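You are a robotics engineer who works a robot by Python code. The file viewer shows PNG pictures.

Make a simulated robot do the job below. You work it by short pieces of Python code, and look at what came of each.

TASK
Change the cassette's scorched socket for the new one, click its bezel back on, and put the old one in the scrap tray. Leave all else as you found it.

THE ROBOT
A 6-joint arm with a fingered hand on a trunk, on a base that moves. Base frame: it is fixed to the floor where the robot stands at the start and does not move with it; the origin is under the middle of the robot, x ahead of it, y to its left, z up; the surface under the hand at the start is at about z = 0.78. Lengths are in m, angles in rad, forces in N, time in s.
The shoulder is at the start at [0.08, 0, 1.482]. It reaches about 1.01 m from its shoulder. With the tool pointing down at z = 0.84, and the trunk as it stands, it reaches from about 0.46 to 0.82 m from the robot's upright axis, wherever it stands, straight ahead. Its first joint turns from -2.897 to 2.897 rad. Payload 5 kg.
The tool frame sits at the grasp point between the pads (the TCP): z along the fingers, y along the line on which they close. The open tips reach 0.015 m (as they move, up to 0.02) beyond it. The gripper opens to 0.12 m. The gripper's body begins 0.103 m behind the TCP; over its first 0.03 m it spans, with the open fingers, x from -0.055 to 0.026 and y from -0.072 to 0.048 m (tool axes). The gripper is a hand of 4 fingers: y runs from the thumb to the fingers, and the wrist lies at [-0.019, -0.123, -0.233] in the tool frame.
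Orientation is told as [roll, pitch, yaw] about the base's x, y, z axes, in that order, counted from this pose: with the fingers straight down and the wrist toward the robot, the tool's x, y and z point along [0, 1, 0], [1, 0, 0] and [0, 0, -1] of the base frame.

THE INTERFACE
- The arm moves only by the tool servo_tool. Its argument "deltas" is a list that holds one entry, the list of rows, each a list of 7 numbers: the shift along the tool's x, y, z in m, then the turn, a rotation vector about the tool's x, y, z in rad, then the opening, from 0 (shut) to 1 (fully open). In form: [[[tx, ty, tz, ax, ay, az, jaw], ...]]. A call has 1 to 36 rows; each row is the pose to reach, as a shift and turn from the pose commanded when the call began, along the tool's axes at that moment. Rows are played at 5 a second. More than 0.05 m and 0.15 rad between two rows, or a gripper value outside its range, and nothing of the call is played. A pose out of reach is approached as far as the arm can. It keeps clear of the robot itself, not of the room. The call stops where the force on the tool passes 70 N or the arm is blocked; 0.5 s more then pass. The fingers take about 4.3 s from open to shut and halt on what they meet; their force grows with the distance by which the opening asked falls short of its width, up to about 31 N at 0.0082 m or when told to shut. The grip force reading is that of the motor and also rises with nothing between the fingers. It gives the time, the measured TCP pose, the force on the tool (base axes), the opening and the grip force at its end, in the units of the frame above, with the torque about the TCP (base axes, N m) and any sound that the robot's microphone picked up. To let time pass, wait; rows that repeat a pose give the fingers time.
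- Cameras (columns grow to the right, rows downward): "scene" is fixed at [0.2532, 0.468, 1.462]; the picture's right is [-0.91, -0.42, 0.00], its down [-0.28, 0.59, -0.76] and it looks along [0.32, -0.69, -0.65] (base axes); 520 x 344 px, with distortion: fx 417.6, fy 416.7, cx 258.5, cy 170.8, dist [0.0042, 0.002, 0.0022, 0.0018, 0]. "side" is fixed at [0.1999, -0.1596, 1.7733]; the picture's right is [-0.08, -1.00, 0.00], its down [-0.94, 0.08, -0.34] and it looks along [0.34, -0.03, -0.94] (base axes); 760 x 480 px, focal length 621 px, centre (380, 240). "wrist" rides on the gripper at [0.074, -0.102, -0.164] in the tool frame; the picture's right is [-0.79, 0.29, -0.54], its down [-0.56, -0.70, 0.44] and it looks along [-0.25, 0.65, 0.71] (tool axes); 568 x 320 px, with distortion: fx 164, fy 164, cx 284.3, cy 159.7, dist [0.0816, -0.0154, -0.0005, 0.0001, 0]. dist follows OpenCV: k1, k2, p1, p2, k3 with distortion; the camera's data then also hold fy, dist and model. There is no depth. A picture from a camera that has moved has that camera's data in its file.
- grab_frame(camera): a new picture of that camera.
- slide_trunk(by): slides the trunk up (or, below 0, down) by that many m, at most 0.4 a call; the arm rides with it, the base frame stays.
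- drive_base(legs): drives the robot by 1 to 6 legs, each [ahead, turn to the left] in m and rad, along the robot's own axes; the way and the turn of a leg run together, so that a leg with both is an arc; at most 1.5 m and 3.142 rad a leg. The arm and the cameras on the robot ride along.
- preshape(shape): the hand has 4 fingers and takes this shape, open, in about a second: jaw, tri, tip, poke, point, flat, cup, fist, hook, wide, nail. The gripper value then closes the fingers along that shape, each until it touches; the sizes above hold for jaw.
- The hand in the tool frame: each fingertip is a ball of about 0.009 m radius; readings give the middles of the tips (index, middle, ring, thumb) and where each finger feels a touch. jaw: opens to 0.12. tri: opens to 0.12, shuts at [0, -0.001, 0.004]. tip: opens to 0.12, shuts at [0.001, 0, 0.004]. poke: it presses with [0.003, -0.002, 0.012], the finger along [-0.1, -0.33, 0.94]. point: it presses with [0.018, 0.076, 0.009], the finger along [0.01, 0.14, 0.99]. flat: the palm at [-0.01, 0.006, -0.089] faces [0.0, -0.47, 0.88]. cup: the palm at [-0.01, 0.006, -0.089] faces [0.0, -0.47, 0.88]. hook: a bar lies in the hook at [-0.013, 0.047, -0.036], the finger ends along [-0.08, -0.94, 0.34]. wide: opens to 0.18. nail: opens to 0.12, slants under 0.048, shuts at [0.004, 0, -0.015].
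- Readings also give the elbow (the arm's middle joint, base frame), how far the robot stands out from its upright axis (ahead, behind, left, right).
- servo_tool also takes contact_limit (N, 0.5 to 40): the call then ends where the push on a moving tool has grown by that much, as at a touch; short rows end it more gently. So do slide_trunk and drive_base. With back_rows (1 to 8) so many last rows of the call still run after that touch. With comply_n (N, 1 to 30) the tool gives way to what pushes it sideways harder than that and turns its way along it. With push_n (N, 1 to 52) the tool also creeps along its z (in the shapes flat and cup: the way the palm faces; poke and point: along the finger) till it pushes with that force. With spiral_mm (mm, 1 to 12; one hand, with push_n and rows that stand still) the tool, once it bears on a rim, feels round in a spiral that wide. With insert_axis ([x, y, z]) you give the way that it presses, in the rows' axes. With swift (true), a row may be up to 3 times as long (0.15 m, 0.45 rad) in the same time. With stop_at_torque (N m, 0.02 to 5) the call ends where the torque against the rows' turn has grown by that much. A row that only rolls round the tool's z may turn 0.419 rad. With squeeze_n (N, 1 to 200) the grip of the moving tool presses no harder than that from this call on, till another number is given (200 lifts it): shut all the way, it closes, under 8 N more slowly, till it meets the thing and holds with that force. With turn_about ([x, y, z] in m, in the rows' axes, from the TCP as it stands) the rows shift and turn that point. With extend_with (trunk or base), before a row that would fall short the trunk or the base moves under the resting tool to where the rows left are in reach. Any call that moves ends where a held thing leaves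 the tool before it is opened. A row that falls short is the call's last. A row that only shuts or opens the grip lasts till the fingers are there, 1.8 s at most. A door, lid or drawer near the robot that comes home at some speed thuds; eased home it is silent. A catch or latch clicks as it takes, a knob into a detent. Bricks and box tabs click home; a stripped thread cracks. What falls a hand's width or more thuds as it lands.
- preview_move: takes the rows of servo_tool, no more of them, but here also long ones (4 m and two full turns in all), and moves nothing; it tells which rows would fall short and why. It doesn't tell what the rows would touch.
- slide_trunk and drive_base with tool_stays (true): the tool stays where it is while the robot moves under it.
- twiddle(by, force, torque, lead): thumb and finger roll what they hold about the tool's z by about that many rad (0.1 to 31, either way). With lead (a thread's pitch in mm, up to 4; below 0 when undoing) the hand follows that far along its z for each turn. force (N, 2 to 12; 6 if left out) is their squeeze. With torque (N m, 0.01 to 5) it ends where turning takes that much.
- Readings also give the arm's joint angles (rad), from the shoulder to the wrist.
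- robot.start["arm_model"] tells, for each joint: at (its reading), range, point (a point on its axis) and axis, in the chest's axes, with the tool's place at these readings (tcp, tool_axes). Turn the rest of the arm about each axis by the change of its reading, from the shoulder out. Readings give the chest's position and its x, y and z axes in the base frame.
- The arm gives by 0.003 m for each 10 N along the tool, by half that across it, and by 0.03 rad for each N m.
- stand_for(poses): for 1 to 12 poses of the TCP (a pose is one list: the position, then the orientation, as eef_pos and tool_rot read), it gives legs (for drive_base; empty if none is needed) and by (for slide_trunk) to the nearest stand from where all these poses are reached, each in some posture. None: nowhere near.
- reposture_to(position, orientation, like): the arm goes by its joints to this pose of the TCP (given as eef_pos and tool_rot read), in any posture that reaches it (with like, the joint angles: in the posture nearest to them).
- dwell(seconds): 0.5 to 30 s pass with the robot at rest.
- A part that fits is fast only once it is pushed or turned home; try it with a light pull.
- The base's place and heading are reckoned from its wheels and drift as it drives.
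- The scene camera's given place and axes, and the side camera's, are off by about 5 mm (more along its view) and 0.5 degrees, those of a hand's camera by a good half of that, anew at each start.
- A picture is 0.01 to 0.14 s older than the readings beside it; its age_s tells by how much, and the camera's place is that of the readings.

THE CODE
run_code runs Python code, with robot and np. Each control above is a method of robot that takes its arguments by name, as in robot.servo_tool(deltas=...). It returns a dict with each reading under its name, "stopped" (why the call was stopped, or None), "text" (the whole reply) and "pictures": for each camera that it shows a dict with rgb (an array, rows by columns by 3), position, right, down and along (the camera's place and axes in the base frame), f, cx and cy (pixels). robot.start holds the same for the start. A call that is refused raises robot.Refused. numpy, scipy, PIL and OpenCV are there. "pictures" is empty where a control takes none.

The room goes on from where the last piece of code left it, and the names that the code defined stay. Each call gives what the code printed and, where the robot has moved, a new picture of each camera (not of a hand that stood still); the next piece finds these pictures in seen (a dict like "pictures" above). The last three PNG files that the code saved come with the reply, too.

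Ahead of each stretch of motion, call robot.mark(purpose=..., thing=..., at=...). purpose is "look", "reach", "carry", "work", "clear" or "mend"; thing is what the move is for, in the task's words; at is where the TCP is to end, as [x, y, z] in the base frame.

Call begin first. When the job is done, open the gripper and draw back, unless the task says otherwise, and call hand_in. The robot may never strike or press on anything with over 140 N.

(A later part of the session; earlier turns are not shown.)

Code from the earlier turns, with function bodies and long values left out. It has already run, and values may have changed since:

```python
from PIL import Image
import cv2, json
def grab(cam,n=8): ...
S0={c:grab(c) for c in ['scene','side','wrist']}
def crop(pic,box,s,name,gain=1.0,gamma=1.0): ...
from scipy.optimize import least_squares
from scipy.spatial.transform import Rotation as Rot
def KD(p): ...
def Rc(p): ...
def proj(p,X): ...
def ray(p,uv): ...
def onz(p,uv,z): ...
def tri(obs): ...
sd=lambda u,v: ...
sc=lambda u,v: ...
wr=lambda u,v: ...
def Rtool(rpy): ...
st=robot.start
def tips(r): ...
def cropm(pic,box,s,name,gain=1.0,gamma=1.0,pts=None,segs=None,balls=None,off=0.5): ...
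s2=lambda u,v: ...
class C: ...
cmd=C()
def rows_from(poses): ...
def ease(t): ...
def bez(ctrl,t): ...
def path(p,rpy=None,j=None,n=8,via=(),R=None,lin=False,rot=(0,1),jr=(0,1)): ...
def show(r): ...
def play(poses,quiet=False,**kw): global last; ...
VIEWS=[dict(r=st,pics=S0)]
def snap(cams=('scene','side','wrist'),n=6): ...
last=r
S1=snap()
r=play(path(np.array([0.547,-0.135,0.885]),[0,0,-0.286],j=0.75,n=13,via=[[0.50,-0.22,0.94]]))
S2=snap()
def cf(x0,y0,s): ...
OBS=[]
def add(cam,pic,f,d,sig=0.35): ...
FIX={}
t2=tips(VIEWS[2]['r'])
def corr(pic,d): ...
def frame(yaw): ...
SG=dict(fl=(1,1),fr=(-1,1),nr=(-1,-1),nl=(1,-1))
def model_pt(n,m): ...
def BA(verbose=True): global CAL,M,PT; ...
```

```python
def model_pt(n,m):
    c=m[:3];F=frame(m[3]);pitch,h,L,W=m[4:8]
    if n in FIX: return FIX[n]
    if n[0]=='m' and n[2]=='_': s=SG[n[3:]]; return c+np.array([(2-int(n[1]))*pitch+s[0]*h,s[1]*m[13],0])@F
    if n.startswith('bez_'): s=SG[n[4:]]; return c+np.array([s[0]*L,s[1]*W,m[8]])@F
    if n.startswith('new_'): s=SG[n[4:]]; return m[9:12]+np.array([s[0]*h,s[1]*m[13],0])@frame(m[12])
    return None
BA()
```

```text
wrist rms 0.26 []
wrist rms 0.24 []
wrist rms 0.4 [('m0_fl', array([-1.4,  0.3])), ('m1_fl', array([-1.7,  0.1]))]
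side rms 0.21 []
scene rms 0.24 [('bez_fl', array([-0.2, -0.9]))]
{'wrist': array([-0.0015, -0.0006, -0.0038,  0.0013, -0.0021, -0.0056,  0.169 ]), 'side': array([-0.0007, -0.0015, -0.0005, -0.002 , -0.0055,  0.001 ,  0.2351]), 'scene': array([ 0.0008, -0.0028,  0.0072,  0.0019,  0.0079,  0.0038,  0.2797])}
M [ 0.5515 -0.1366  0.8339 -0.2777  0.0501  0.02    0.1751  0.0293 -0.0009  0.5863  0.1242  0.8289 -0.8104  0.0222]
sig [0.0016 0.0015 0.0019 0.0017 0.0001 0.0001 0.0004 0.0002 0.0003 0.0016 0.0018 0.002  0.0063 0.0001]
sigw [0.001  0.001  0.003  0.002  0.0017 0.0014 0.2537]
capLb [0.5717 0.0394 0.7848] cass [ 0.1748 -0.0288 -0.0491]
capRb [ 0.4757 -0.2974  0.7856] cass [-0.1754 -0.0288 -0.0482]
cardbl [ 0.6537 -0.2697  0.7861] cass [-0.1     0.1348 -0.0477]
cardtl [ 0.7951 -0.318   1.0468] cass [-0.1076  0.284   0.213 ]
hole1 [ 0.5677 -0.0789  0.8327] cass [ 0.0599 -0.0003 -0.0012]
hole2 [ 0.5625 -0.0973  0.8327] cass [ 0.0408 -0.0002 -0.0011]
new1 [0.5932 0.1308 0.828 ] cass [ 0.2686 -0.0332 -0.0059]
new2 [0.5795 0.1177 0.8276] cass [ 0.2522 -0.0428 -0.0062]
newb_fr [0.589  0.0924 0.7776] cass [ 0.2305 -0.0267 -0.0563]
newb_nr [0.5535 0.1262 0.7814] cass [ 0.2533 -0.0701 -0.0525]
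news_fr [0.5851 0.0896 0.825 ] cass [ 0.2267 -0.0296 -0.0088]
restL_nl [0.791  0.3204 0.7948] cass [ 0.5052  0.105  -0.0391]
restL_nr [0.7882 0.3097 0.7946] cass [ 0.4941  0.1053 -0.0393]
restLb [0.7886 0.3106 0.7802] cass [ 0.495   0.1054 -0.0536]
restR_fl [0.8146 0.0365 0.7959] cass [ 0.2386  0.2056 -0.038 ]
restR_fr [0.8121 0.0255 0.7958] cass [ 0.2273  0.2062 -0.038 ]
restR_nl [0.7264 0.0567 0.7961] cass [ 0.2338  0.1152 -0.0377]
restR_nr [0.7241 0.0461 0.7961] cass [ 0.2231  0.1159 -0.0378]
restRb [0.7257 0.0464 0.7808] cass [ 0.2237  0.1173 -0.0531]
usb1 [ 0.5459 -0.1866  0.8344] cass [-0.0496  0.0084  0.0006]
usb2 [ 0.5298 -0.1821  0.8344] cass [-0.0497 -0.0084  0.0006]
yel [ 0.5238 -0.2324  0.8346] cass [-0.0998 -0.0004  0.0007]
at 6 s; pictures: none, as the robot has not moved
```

```python
def cp(pic,cam): return corr(pic,CAL[cam])
def rect(pic,cam,O,U,V,ur,vr,ppm,gain=1.7,grid=0.01,gamma=0.9):
    q=cp(pic,cam); us=np.arange(ur[0],ur[1],1/ppm); vs=np.arange(vr[1],vr[0],-1/ppm)
    uu,vv=np.meshgrid(us,vs); X=np.array(O)+uu[...,None]*np.array(U)+vv[...,None]*np.array(V)
    Xc=(X.reshape(-1,3)-q['position'])@Rc(q).T; K,D=KD(q)
    x=Xc[:,0]/Xc[:,2];y=Xc[:,1]/Xc[:,2];r2=x*x+y*y;k=1+D[0]*r2+D[1]*r2**2+D[4]*r2**3
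    xd=x*k+2*D[2]*x*y+D[3]*(r2+2*x*x); yd=y*k+D[2]*(r2+2*y*y)+2*D[3]*x*y
    mu=(xd*K[0,0]+K[0,2]-.5).reshape(uu.shape).astype(np.float32); mv=(yd*K[1,1]+K[1,2]-.5).reshape(uu.shape).astype(np.float32)
    a=cv2.remap(pic.get('rgbf',pic['rgb']).astype(np.float32),mu,mv,cv2.INTER_CUBIC)
    a=(np.clip(a*gain/255,0,1)**gamma*255).astype(np.uint8)
    if grid:
        b=a.copy()
        for g in np.arange(np.ceil(ur[0]/grid),ur[1]/grid)*grid:
            c=int(round((g-ur[0])*ppm)); cv2.line(b,(c,0),(c,b.shape[0]),(0,255,255),1); 
        for g in np.arange(np.ceil(vr[0]/grid),vr[1]/grid)*grid:
            c=int(round((vr[1]-g)*ppm)); cv2.line(b,(0,c),(b.shape[1],c),(0,255,255),1)
        a=cv2.addWeighted(a,.7,b,.3,0)
        for g in np.arange(np.ceil(ur[0]/grid),ur[1]/grid)*grid: cv2.putText(a,'%d'%round(g*1000),(int((g-ur[0])*ppm)+1,12),0,.38,(255,255,0),1)
        for g in np.arange(np.ceil(vr[0]/grid),vr[1]/grid)*grid: cv2.putText(a,'%d'%round(g*1000),(1,int((vr[1]-g)*ppm)-2),0,.38,(255,255,0),1)
    return a
def save(n,*ims,ax=0):
    Image.fromarray(np.concatenate(ims,ax)).save(n)
F=frame(M[3]); A_,B_,Z_=F; C0=M[:3].copy()
save('a.png',*[rect(p,c,C0-B_*0.029,-A_,Z_,(-.19,.19),(-.06,.015),4000) for p,c in [(S2['wrist'],'wrist'),(S1['wrist'],'wrist'),(S0['scene'],'scene'),(S0['side'],'side')]])
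```

```text
at 6 s; pictures: a.png
```

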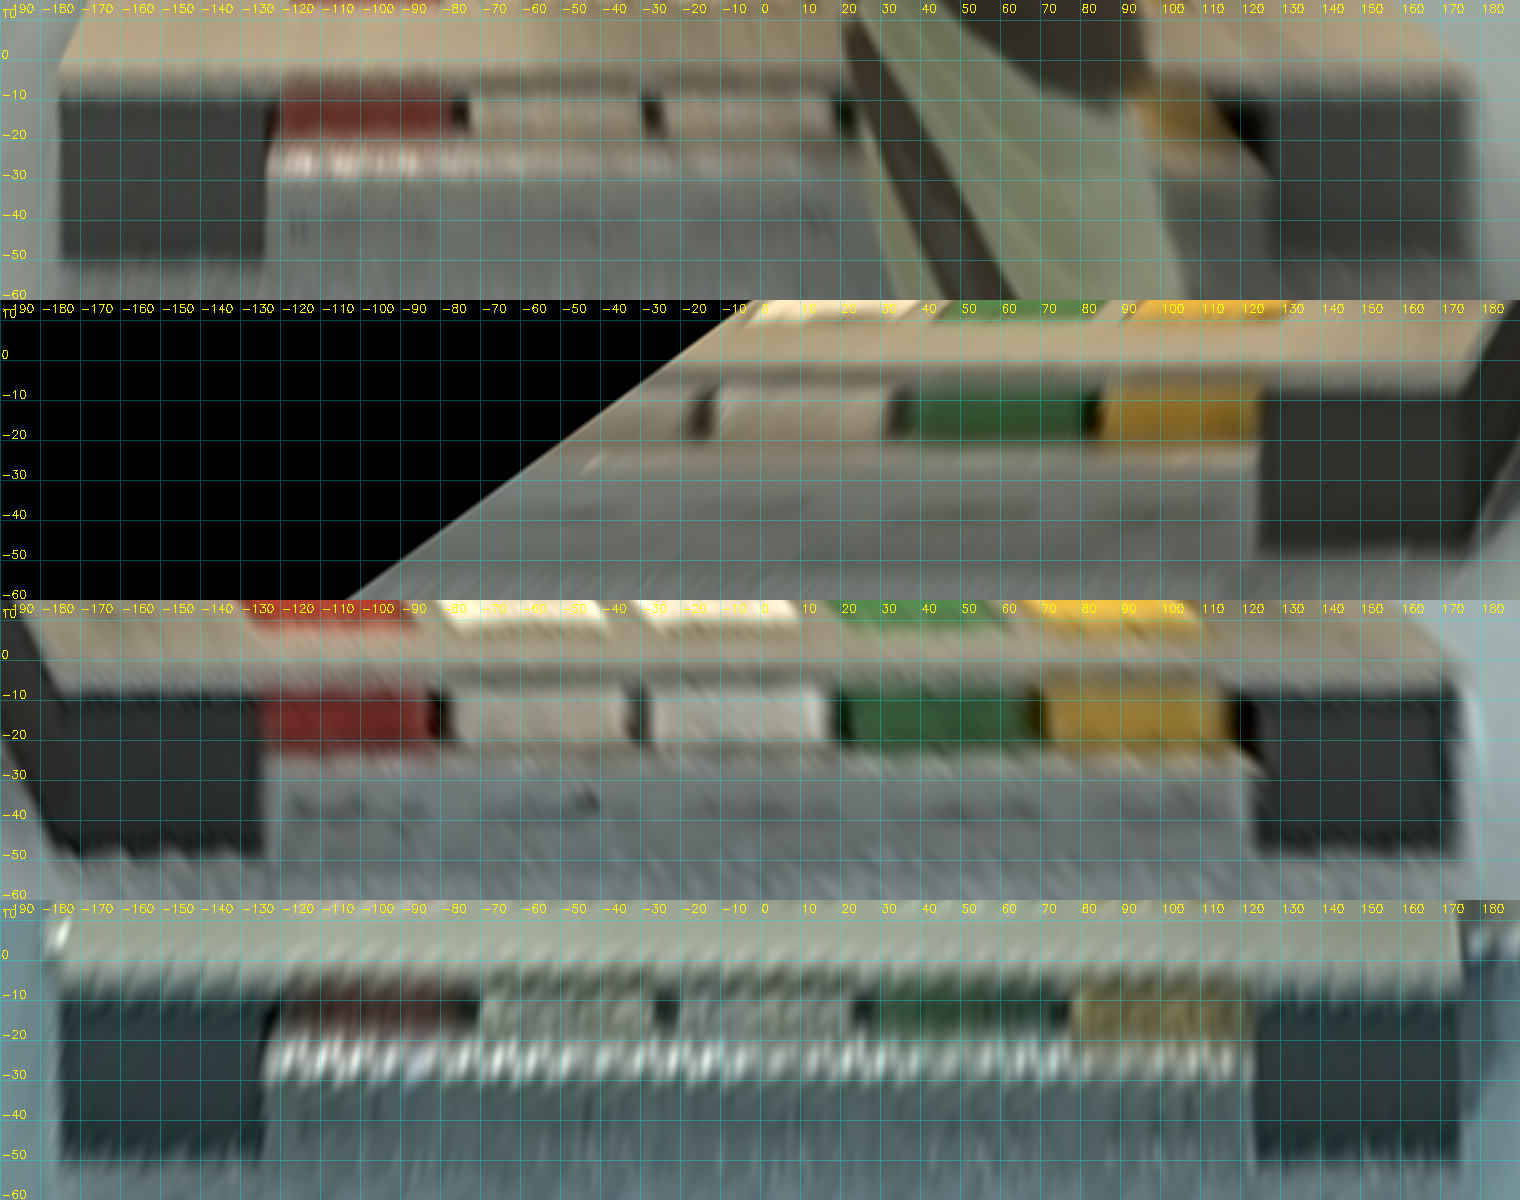

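```python
YAW=M[3]
g=np.array([C0[0],C0[1],0.8320])
robot.mark(purpose='reach',thing="the cassette's bezel",at=g.tolist())
r=play(path(g,[0,0,YAW],j=0.61,n=6,via=[[g[0],g[1],0.87]]))
S3=snap()
def cass_segs(m=None):
    m=M if m is None else m; s=[]
    for k in ['m0','m1','m2','m3','m4','bez']:
        P_=[model_pt(k+'_'+x,m) for x in ['fl','fr','nr','nl']]
        s+=[(P_[i],P_[(i+1)%4]) for i in range(4)]
    return s
cropm(cp(S3['wrist'],'wrist'),(60,40,380,280),5,'a.png',1.6,0.9,balls=tips(r),segs=cass_segs(),off=0)
cropm(S3['wrist'],(60,40,380,280),5,'b.png',1.6,0.9)
cropm(cp(S3['scene'],'scene'),(200,130,320,230),10,'c.png',1.6,0.9,balls=tips(r),off=0)
```

```text
time_s: 7.4
eef_pos: [0.5509, -0.1359, 0.8309]
tool_rot: [-0.004, 0.0, -0.28]
force: [-0.1, -0.9, 1.0]
torque: [0.01, 0.03, 0.0]
opening: 0.0747
finger_force: 0.1
shape: tri
fingertips: [[0.0111, 0.0447, 0.0054], [-0.0119, 0.0454, 0.0053], [-0.033, -0.0083, -0.0661], [0.0005, -0.0468, 0.004]]
joints allow a turn about the tool's z of: [1.571, -1.745]
chest position: [-0.0004, 0.0003, 1.3811]
stopped: None cmd [ 0.5515 -0.1366  0.832 ]
at 7 s; pictures: scene, wrist, side, a.png, b.png, c.png
```

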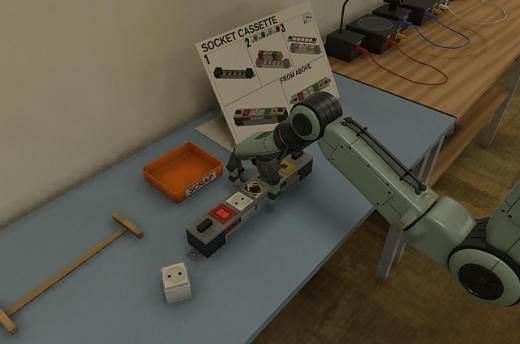

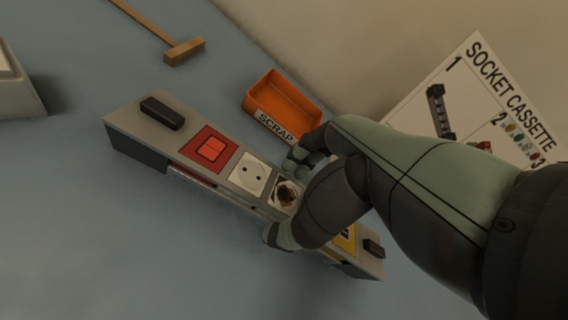

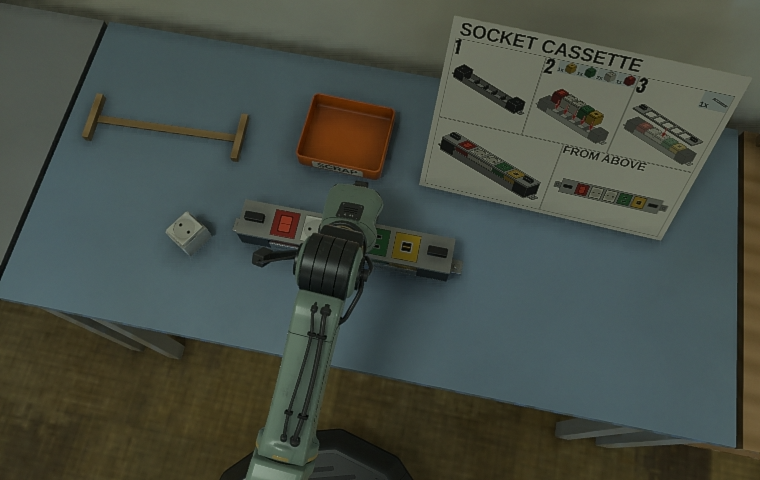

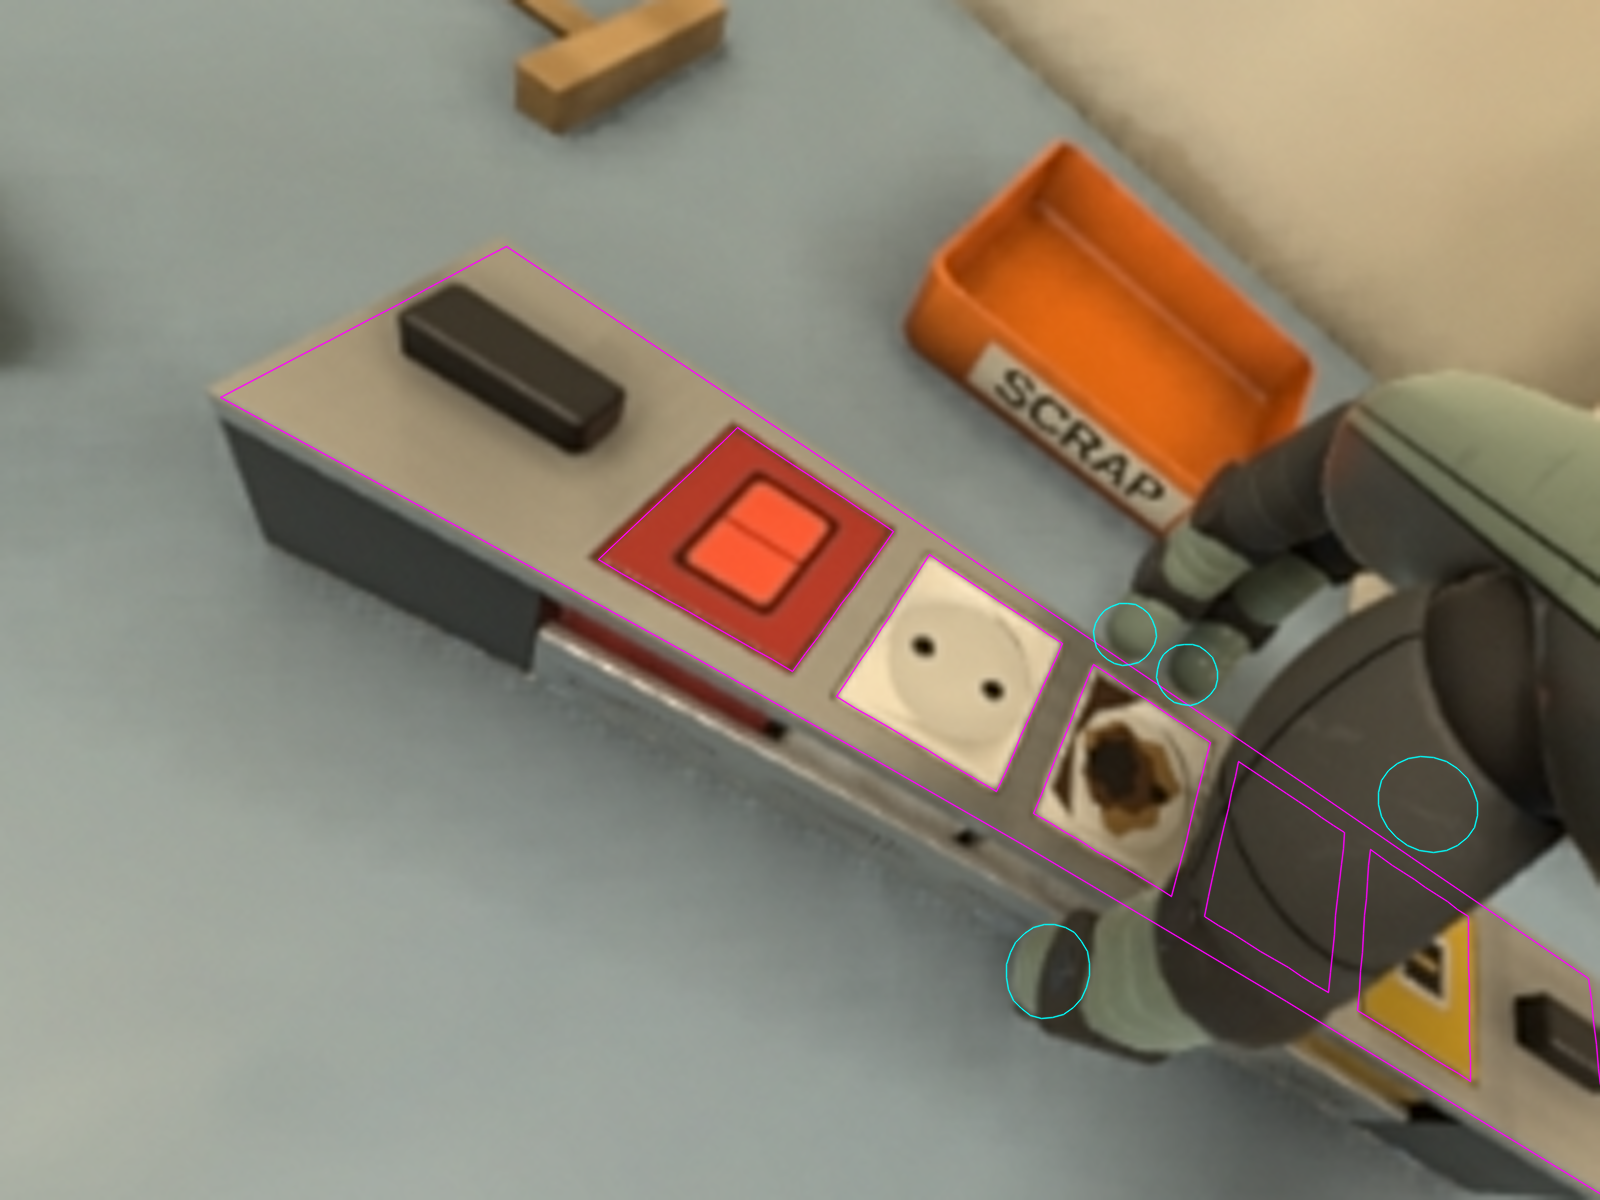

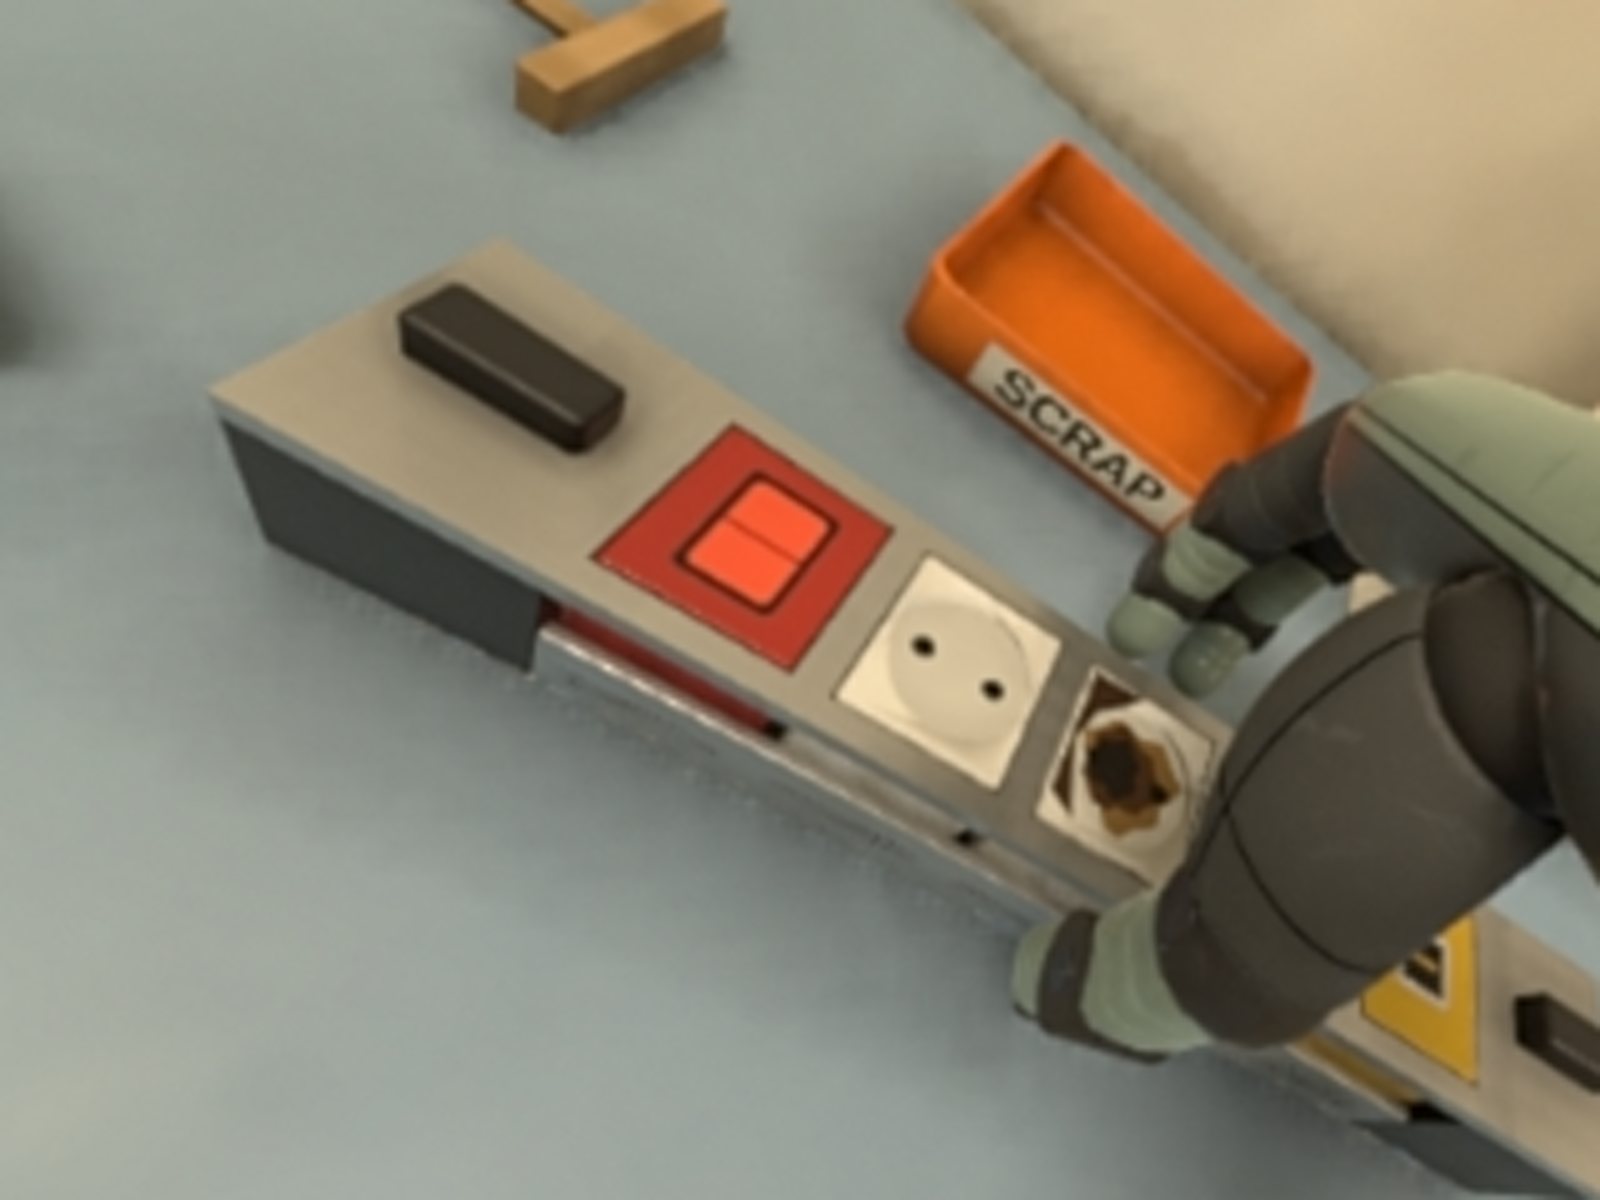

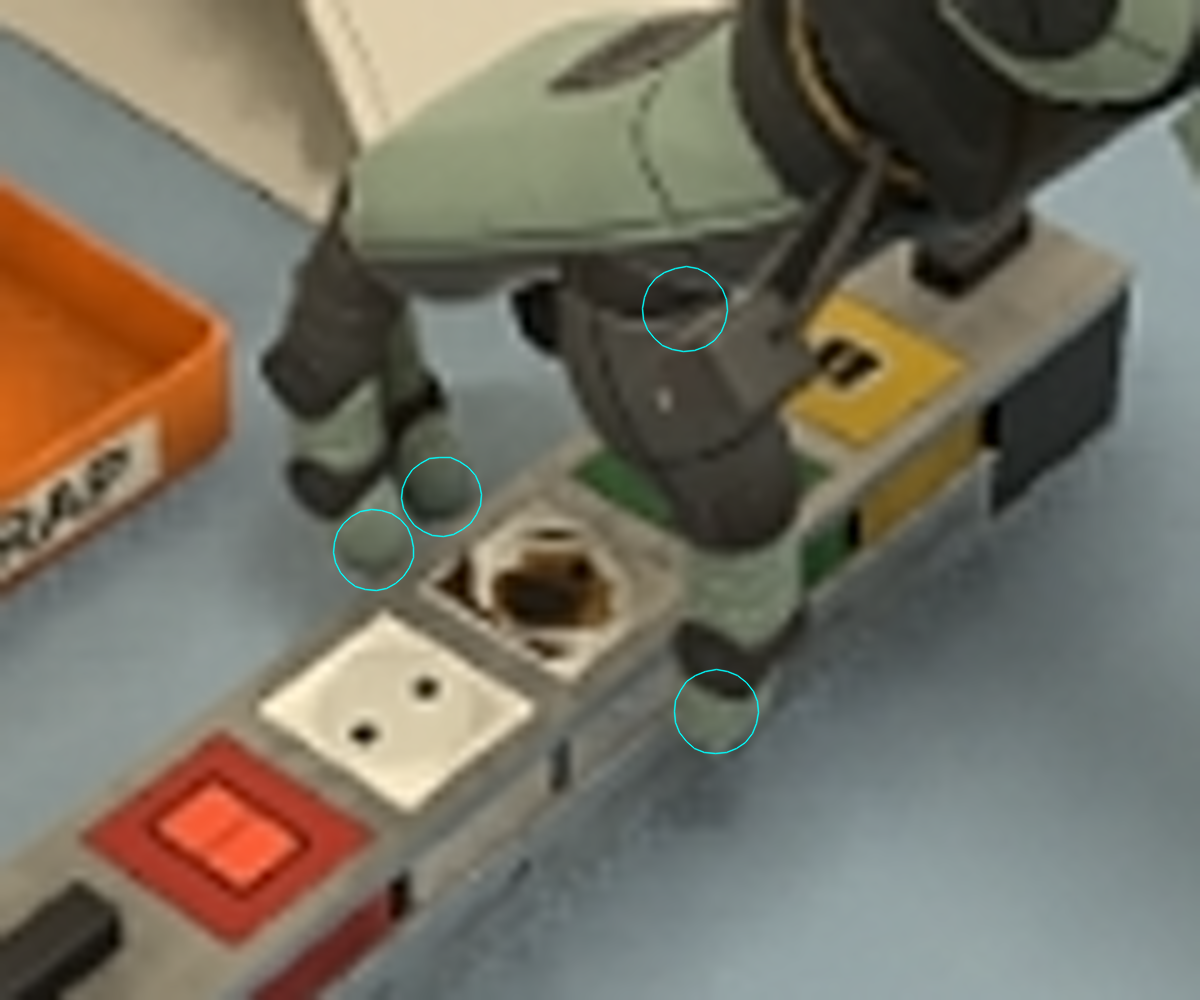

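```python
add('wrist',S3['wrist'],cf(60,40,5),dict(bez=[(503,238),None,None,(208,390)],m0=[(735,423),(894,529),(792,674),(590,556)],m1=[(928,555),(1062,641),(997,789),(836,696)],m2=[(1096,667),(1213,740),None,(1036,815)],hole1=(922,646),hole2=(992,690),m4_nr=(1479,1085),capLb=(268,540),restR_nl=(516,64),restR_nr=(558,90),restRb=(558,135)))
t3=tips(r); FIX['ti3']=t3[0]; FIX['tm3']=t3[1]; FIX['tt3']=t3[3]
add('wrist',S3['wrist'],cf(60,40,5),dict(ti3=(1133,630),tm3=(1196,670)),1.0)
add('scene',S0['scene'],cf(200,130,10),dict(ti3=(372,540),tm3=(438,488),tt3=(722,712)),1.0)
BA()
F=frame(M[3]); A_,B_,Z_=F; C0=M[:3].copy()
print((t3-C0)@F.T)
```

```text
wrist rms 0.28 []
wrist rms 0.25 []
wrist rms 0.39 [('m0_fl', array([-1.4,  0.3])), ('m1_fl', array([-1.7,  0.1]))]
side rms 0.22 []
scene rms 0.26 [('bez_fl', array([-0.2, -1. ]))]
wrist rms 0.35 []
{'wrist': array([-0.0023,  0.0002, -0.0018, -0.0003, -0.0014, -0.0058,  0.1447]), 'side': array([-0.0003, -0.0012,  0.0007, -0.0022, -0.0051,  0.0013,  0.2384]), 'scene': array([ 0.0008, -0.0019,  0.0081,  0.0019,  0.0081,  0.0039,  0.2825])}
M [ 0.5517 -0.1366  0.8327 -0.2772  0.0501  0.02    0.1751  0.0294 -0.0008  0.5864  0.1242  0.8277 -0.81    0.0221]
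sig [0.0012 0.0013 0.0017 0.0016 0.0001 0.0001 0.0003 0.0001 0.0003 0.0013 0.0016 0.0018 0.0063 0.0001]
sigw [0.0008 0.0008 0.0025 0.002  0.0015 0.0012 0.2414]
capLb [0.5719 0.0394 0.7837] cass [ 0.1748 -0.0287 -0.049 ]
capRb [ 0.4761 -0.2973  0.7846] cass [-0.1753 -0.0288 -0.0481]
cardbl [ 0.6538 -0.2695  0.7852] cass [-0.0999  0.1346 -0.0475]
cardtl [ 0.7954 -0.3179  1.0456] cass [-0.1077  0.284   0.2129]
hole1 [ 0.5679 -0.0788  0.8314] cass [ 0.06   -0.0003 -0.0013]
hole2 [ 0.5627 -0.0972  0.8314] cass [ 0.0408 -0.0002 -0.0013]
new1 [0.5933 0.1308 0.8269] cass [ 0.2686 -0.0332 -0.0058]
new2 [0.5796 0.1177 0.8264] cass [ 0.2522 -0.0427 -0.0063]
newb_fr [0.5893 0.0925 0.7762] cass [ 0.2306 -0.0265 -0.0565]
newb_nr [0.5537 0.1263 0.7803] cass [ 0.2533 -0.0701 -0.0525]
news_fr [0.5854 0.0897 0.8236] cass [ 0.2268 -0.0295 -0.0091]
restL_nl [0.791  0.3205 0.7938] cass [ 0.5051  0.105  -0.0389]
restL_nr [0.7882 0.3098 0.7936] cass [ 0.4941  0.1053 -0.0391]
restLb [0.7885 0.3107 0.7793] cass [ 0.495   0.1053 -0.0534]
restR_fl [0.8146 0.0366 0.7949] cass [ 0.2386  0.2055 -0.0378]
restR_fr [0.8122 0.0256 0.7949] cass [ 0.2273  0.2061 -0.0378]
restR_nl [0.7264 0.0569 0.7951] cass [ 0.2339  0.1151 -0.0376]
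restR_nr [0.7239 0.0463 0.7959] cass [ 0.223   0.1156 -0.0369]
restRb [0.7259 0.0464 0.7797] cass [ 0.2236  0.1175 -0.053 ]
usb1 [ 0.5462 -0.1866  0.8332] cass [-0.0496  0.0084  0.0005]
usb2 [ 0.5301 -0.1821  0.8332] cass [-0.0497 -0.0084  0.0005]
yel [ 0.524  -0.2324  0.8334] cass [-0.0998 -0.0004  0.0007]
[[ 0.0114  0.0438 -0.0072]
 [-0.0116  0.0444 -0.0071]
 [-0.0323 -0.0093  0.0644]
 [ 0.001  -0.0478 -0.0058]]
at 7 s; pictures: none, as the robot has not moved
```

```python
g=cmd.p+B_*0.0012+Z_*0.0012
r=play([(g,cmd.R,0.55),(g,cmd.R,0.50),(g,cmd.R,0.38),(g,cmd.R,0.38),(g,cmd.R,0.38)],squeeze_n=28)
print((tips(r)-C0)@F.T)
S4=snap()
cropm(S4['wrist'],(60,40,400,300),4,'b.png',1.6,0.9)
```

```text
time_s: 9.3
eef_pos: [0.5518, -0.1359, 0.832]
tool_rot: [-0.004, 0.002, -0.282]
force: [-2.6, 0.8, -0.2]
mean force: [-2.67, 0.46, -0.27]
torque: [0.0, 0.0, -0.04]
opening: 0.0507
finger_force: 21.2
shape: tri
fingertips: [[0.0113, 0.0343, 0.005], [-0.0106, 0.036, 0.0044], [-0.0325, -0.007, -0.076], [-0.0005, -0.0363, 0.0031]]
touch: [[0.0105, 0.0289, 0.0049], [-0.0108, 0.029, 0.0044], -, [-0.0001, -0.03, 0.0025]]
joints allow a turn about the tool's z of: [1.571, -1.745]
chest position: [-0.0009, 0.0004, 1.3811]
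stopped: None cmd [ 0.5526 -0.1369  0.8332]
[[ 0.0118  0.0343 -0.0058]
 [-0.0101  0.0358 -0.0051]
 [-0.0315 -0.0071  0.0754]
 [ 0.0003 -0.0364 -0.0037]]
at 9 s; pictures: scene, wrist, side, b.png
```

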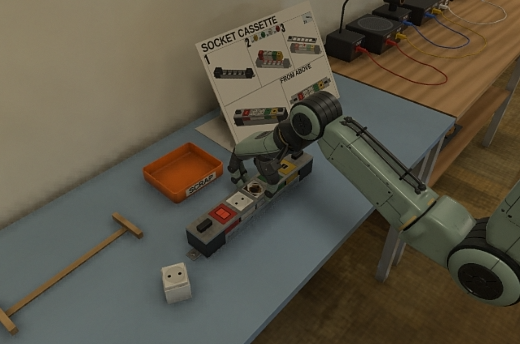

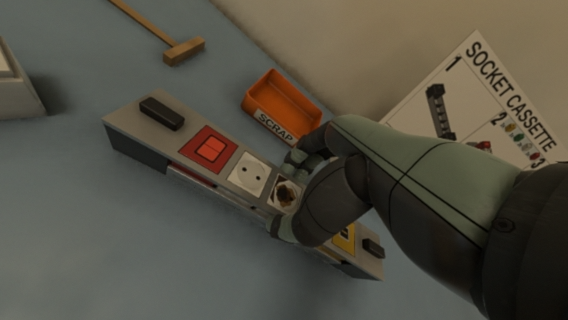

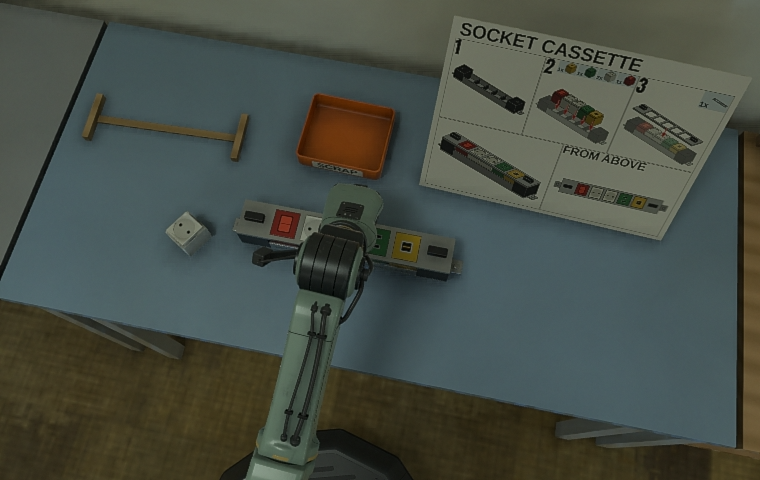

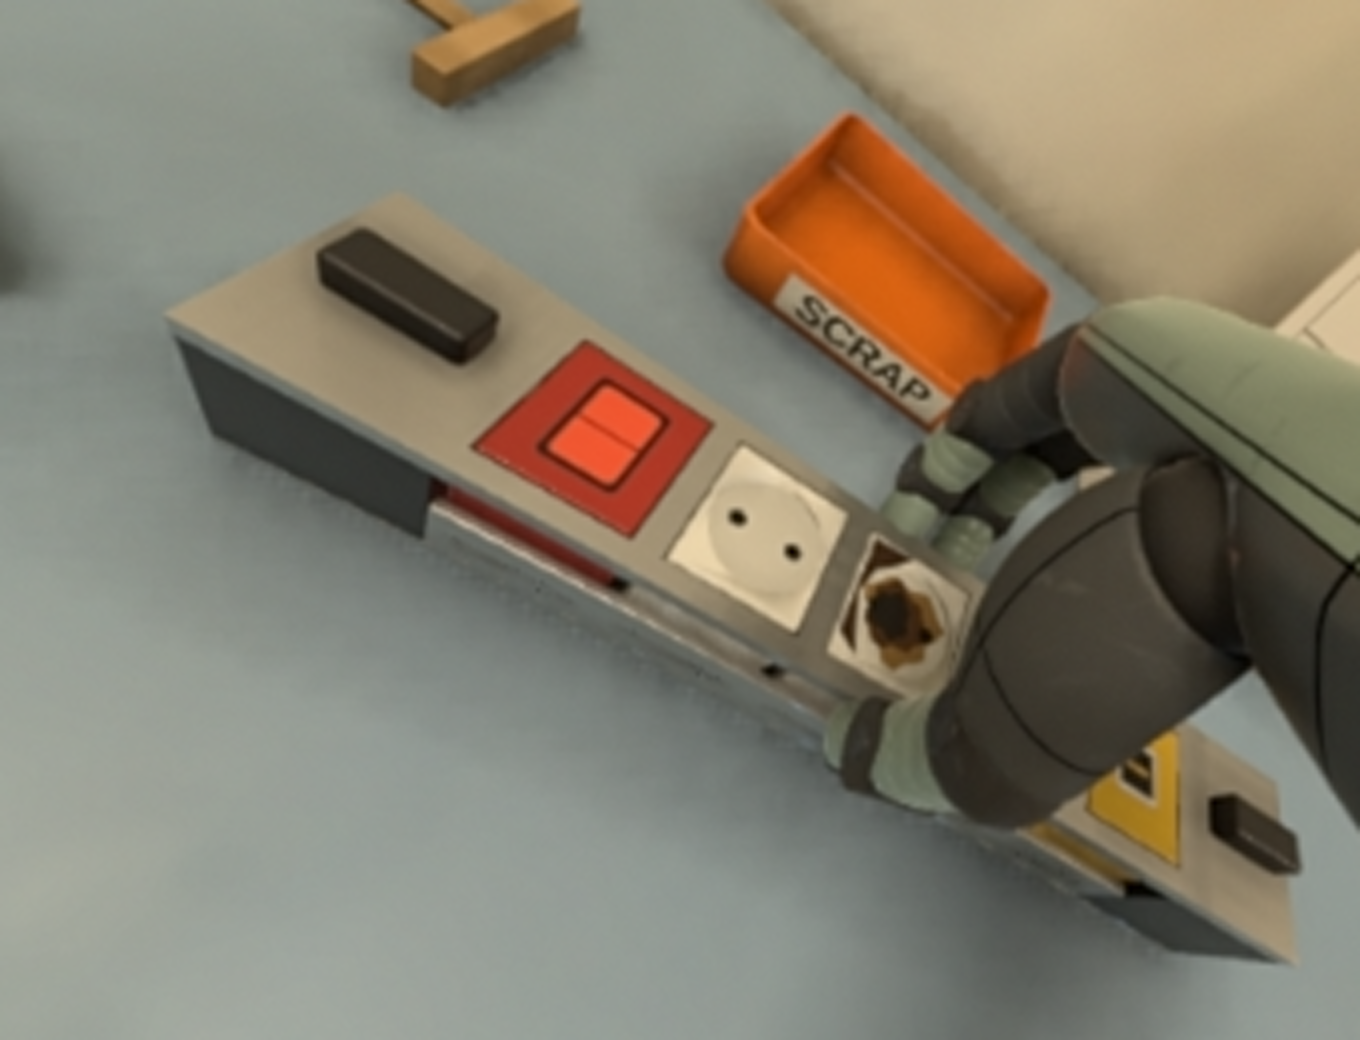

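```python
GB=dict(p=np.array(r['eef_pos']),rpy=np.array(r['tool_rot']),cmd=cmd.p.copy())
g=cmd.p+Z_*0.014-B_*0.0004
robot.mark(purpose='work',thing="the cassette's bezel",at=g.tolist())
cmd.j=0.3
r=play(path(g,n=7,lin=True),contact_limit=35)
S5=snap()
cropm(S5['wrist'],(60,40,400,300),4,'b.png',1.6,0.9)
cropm(S5['scene'],(170,120,330,270),8,'c.png',1.6,0.9)
```

```text
time_s: 11.1
eef_pos: [0.5513, -0.1362, 0.8456]
tool_rot: [-0.006, 0.0, -0.28]
force: [-0.7, 0.4, -1.9]
torque: [-0.02, 0.03, 0.01]
opening: 0.049
finger_force: 28.3
shape: tri
fingertips: [[0.0113, 0.0343, 0.005], [-0.0127, 0.0361, 0.0037], [-0.0325, -0.0058, -0.0779], [0.0006, -0.0359, 0.0043]]
touch: [[0.0111, 0.0282, 0.0044], [-0.0126, 0.029, 0.0035], -, [0.0005, -0.0298, 0.004]]
joints allow a turn about the tool's z of: [1.571, -1.571]
chest position: [-0.0001, 0.0003, 1.3811]
heard: pop
stopped: None cmd [ 0.5523 -0.1368  0.8472]
at 11 s; pictures: scene, wrist, side, b.png, c.png
```

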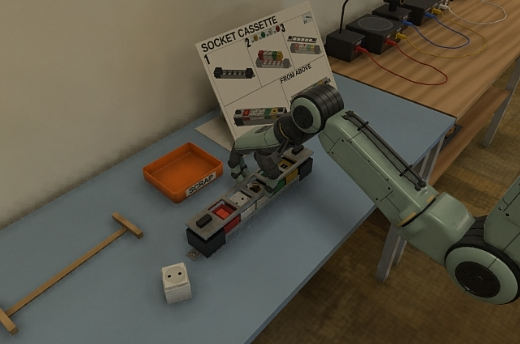

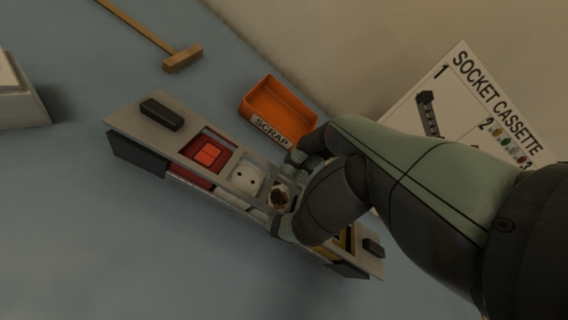

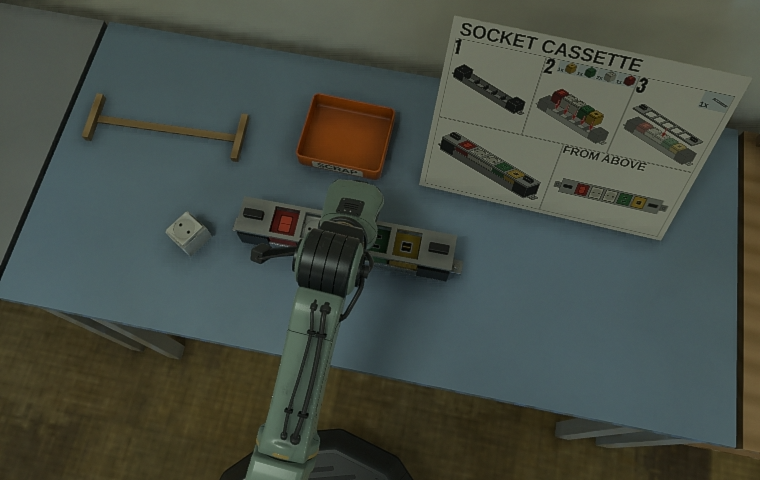

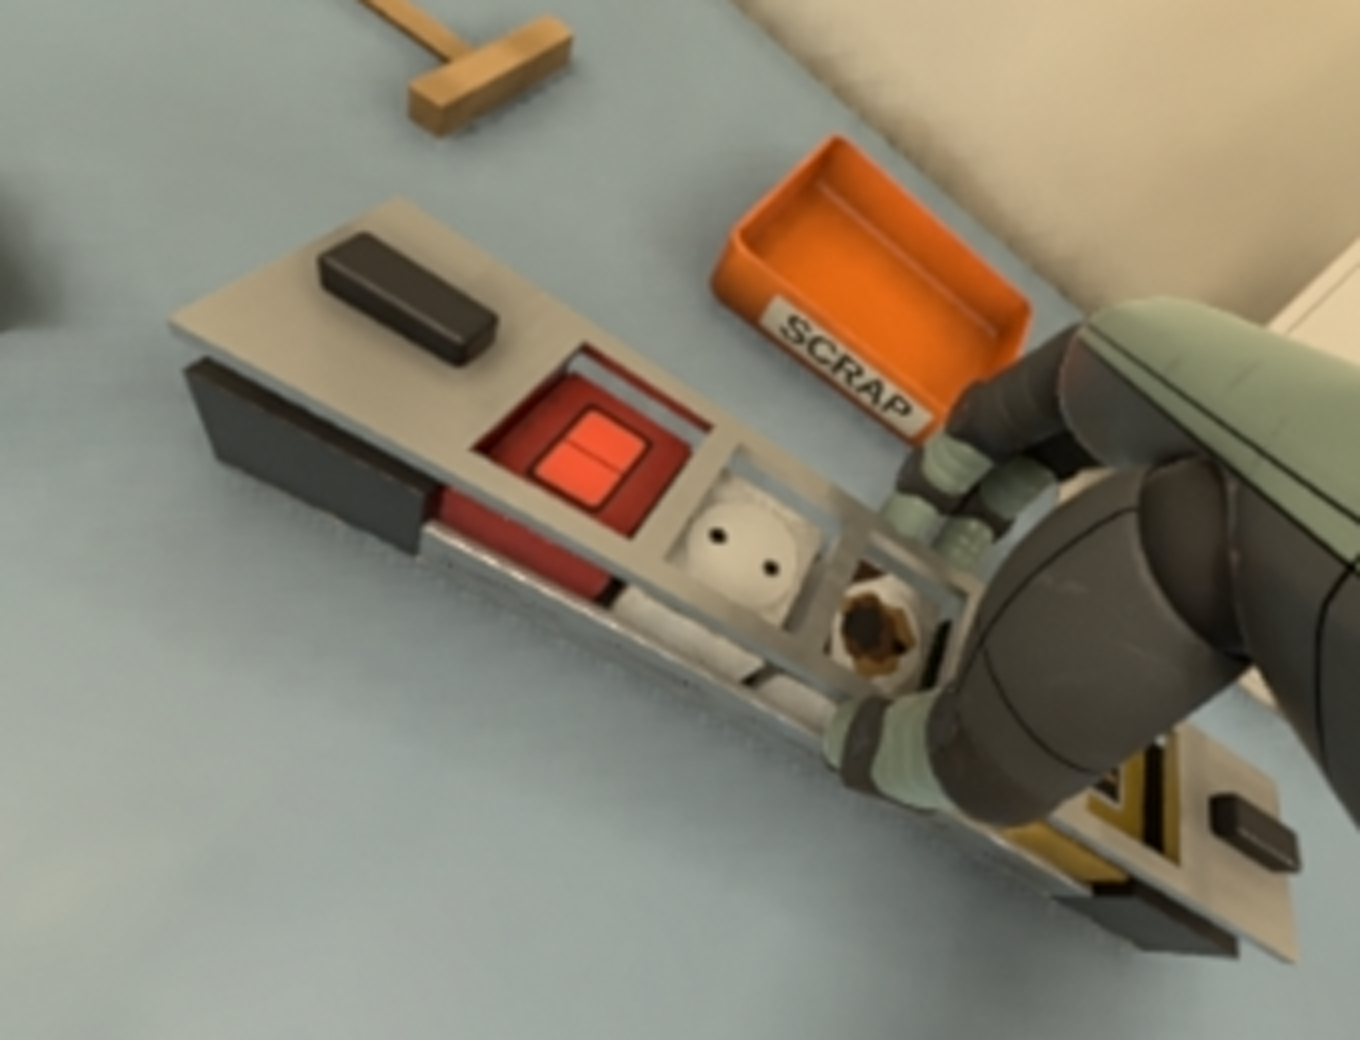

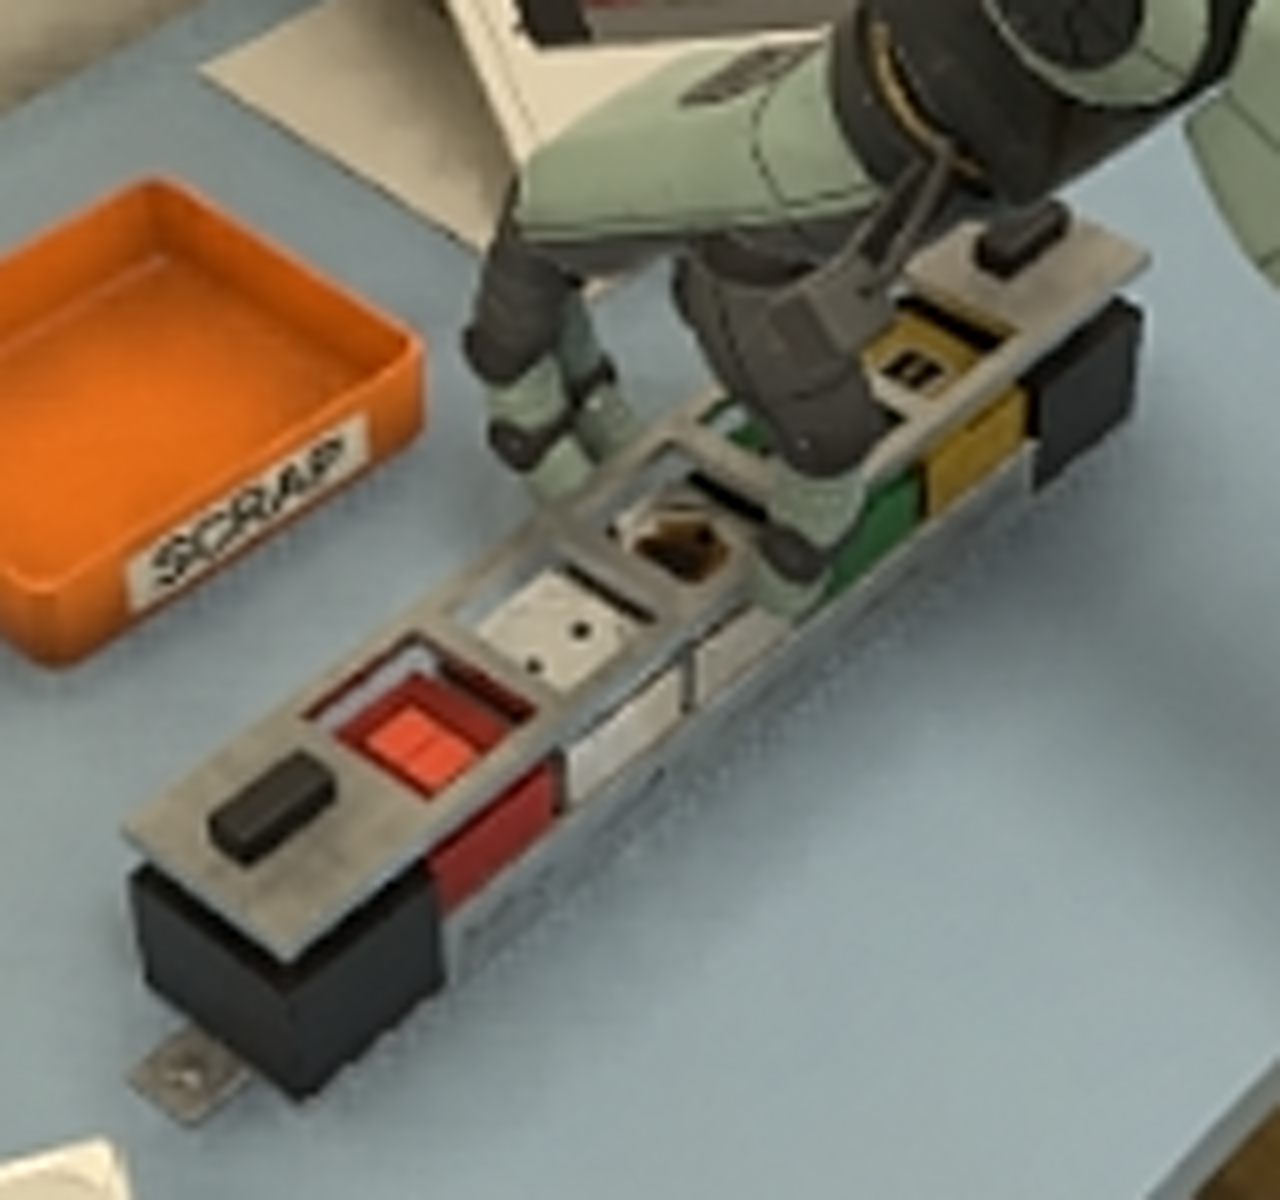

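```python
REST=np.array([0.8015,0.1731,0.795]); RYAW=-0.240
robot.mark(purpose='carry',thing="the cassette's bezel",at=[REST[0],REST[1],0.801])
e=np.array([REST[0],REST[1],0.812]); s=cmd.p.copy()
ps=path(e,[0,0,RYAW],n=22,via=[[s[0],s[1],0.90],[s[0]+.02,s[1]+.03,0.91],[e[0]-.02,e[1]-.02,0.91],[e[0],e[1],0.88]])
print(robot.preview_move(deltas=[rows_from(ps)])['text'].split('\n')[0])
r=play(ps)
S6=snap()
cropm(S6['wrist'],(60,40,400,300),4,'a.png',1.6,0.9)
cropm(S6['scene'],(0,150,330,344),5,'b.png',1.6,0.9)
cropm(S6['side'],(30,60,480,300),3,'c.png',1.6,0.9)
```

```text
every row is in reach
time_s: 15.8
eef_pos: [0.8019, 0.1743, 0.811]
tool_rot: [0.001, 0.0, -0.239]
force: [0.0, -0.1, -1.3]
torque: [0.02, -0.01, -0.02]
opening: 0.049
finger_force: 27.6
shape: tri
fingertips: [[0.0113, 0.0343, 0.005], [-0.0127, 0.0361, 0.0037], [-0.0325, -0.0058, -0.0779], [0.0006, -0.0359, 0.0043]]
touch: [[0.0113, 0.029, 0.0052], [-0.0112, 0.0297, 0.0041], -, [0.0004, -0.0308, 0.0044]]
joints allow a turn about the tool's z of: [0.524, -1.047]
chest position: [-0.0001, 0.0005, 1.3811]
stopped: None cmd [0.8015 0.1731 0.812 ]
at 16 s; pictures: scene, wrist, side, a.png, b.png, c.png
```

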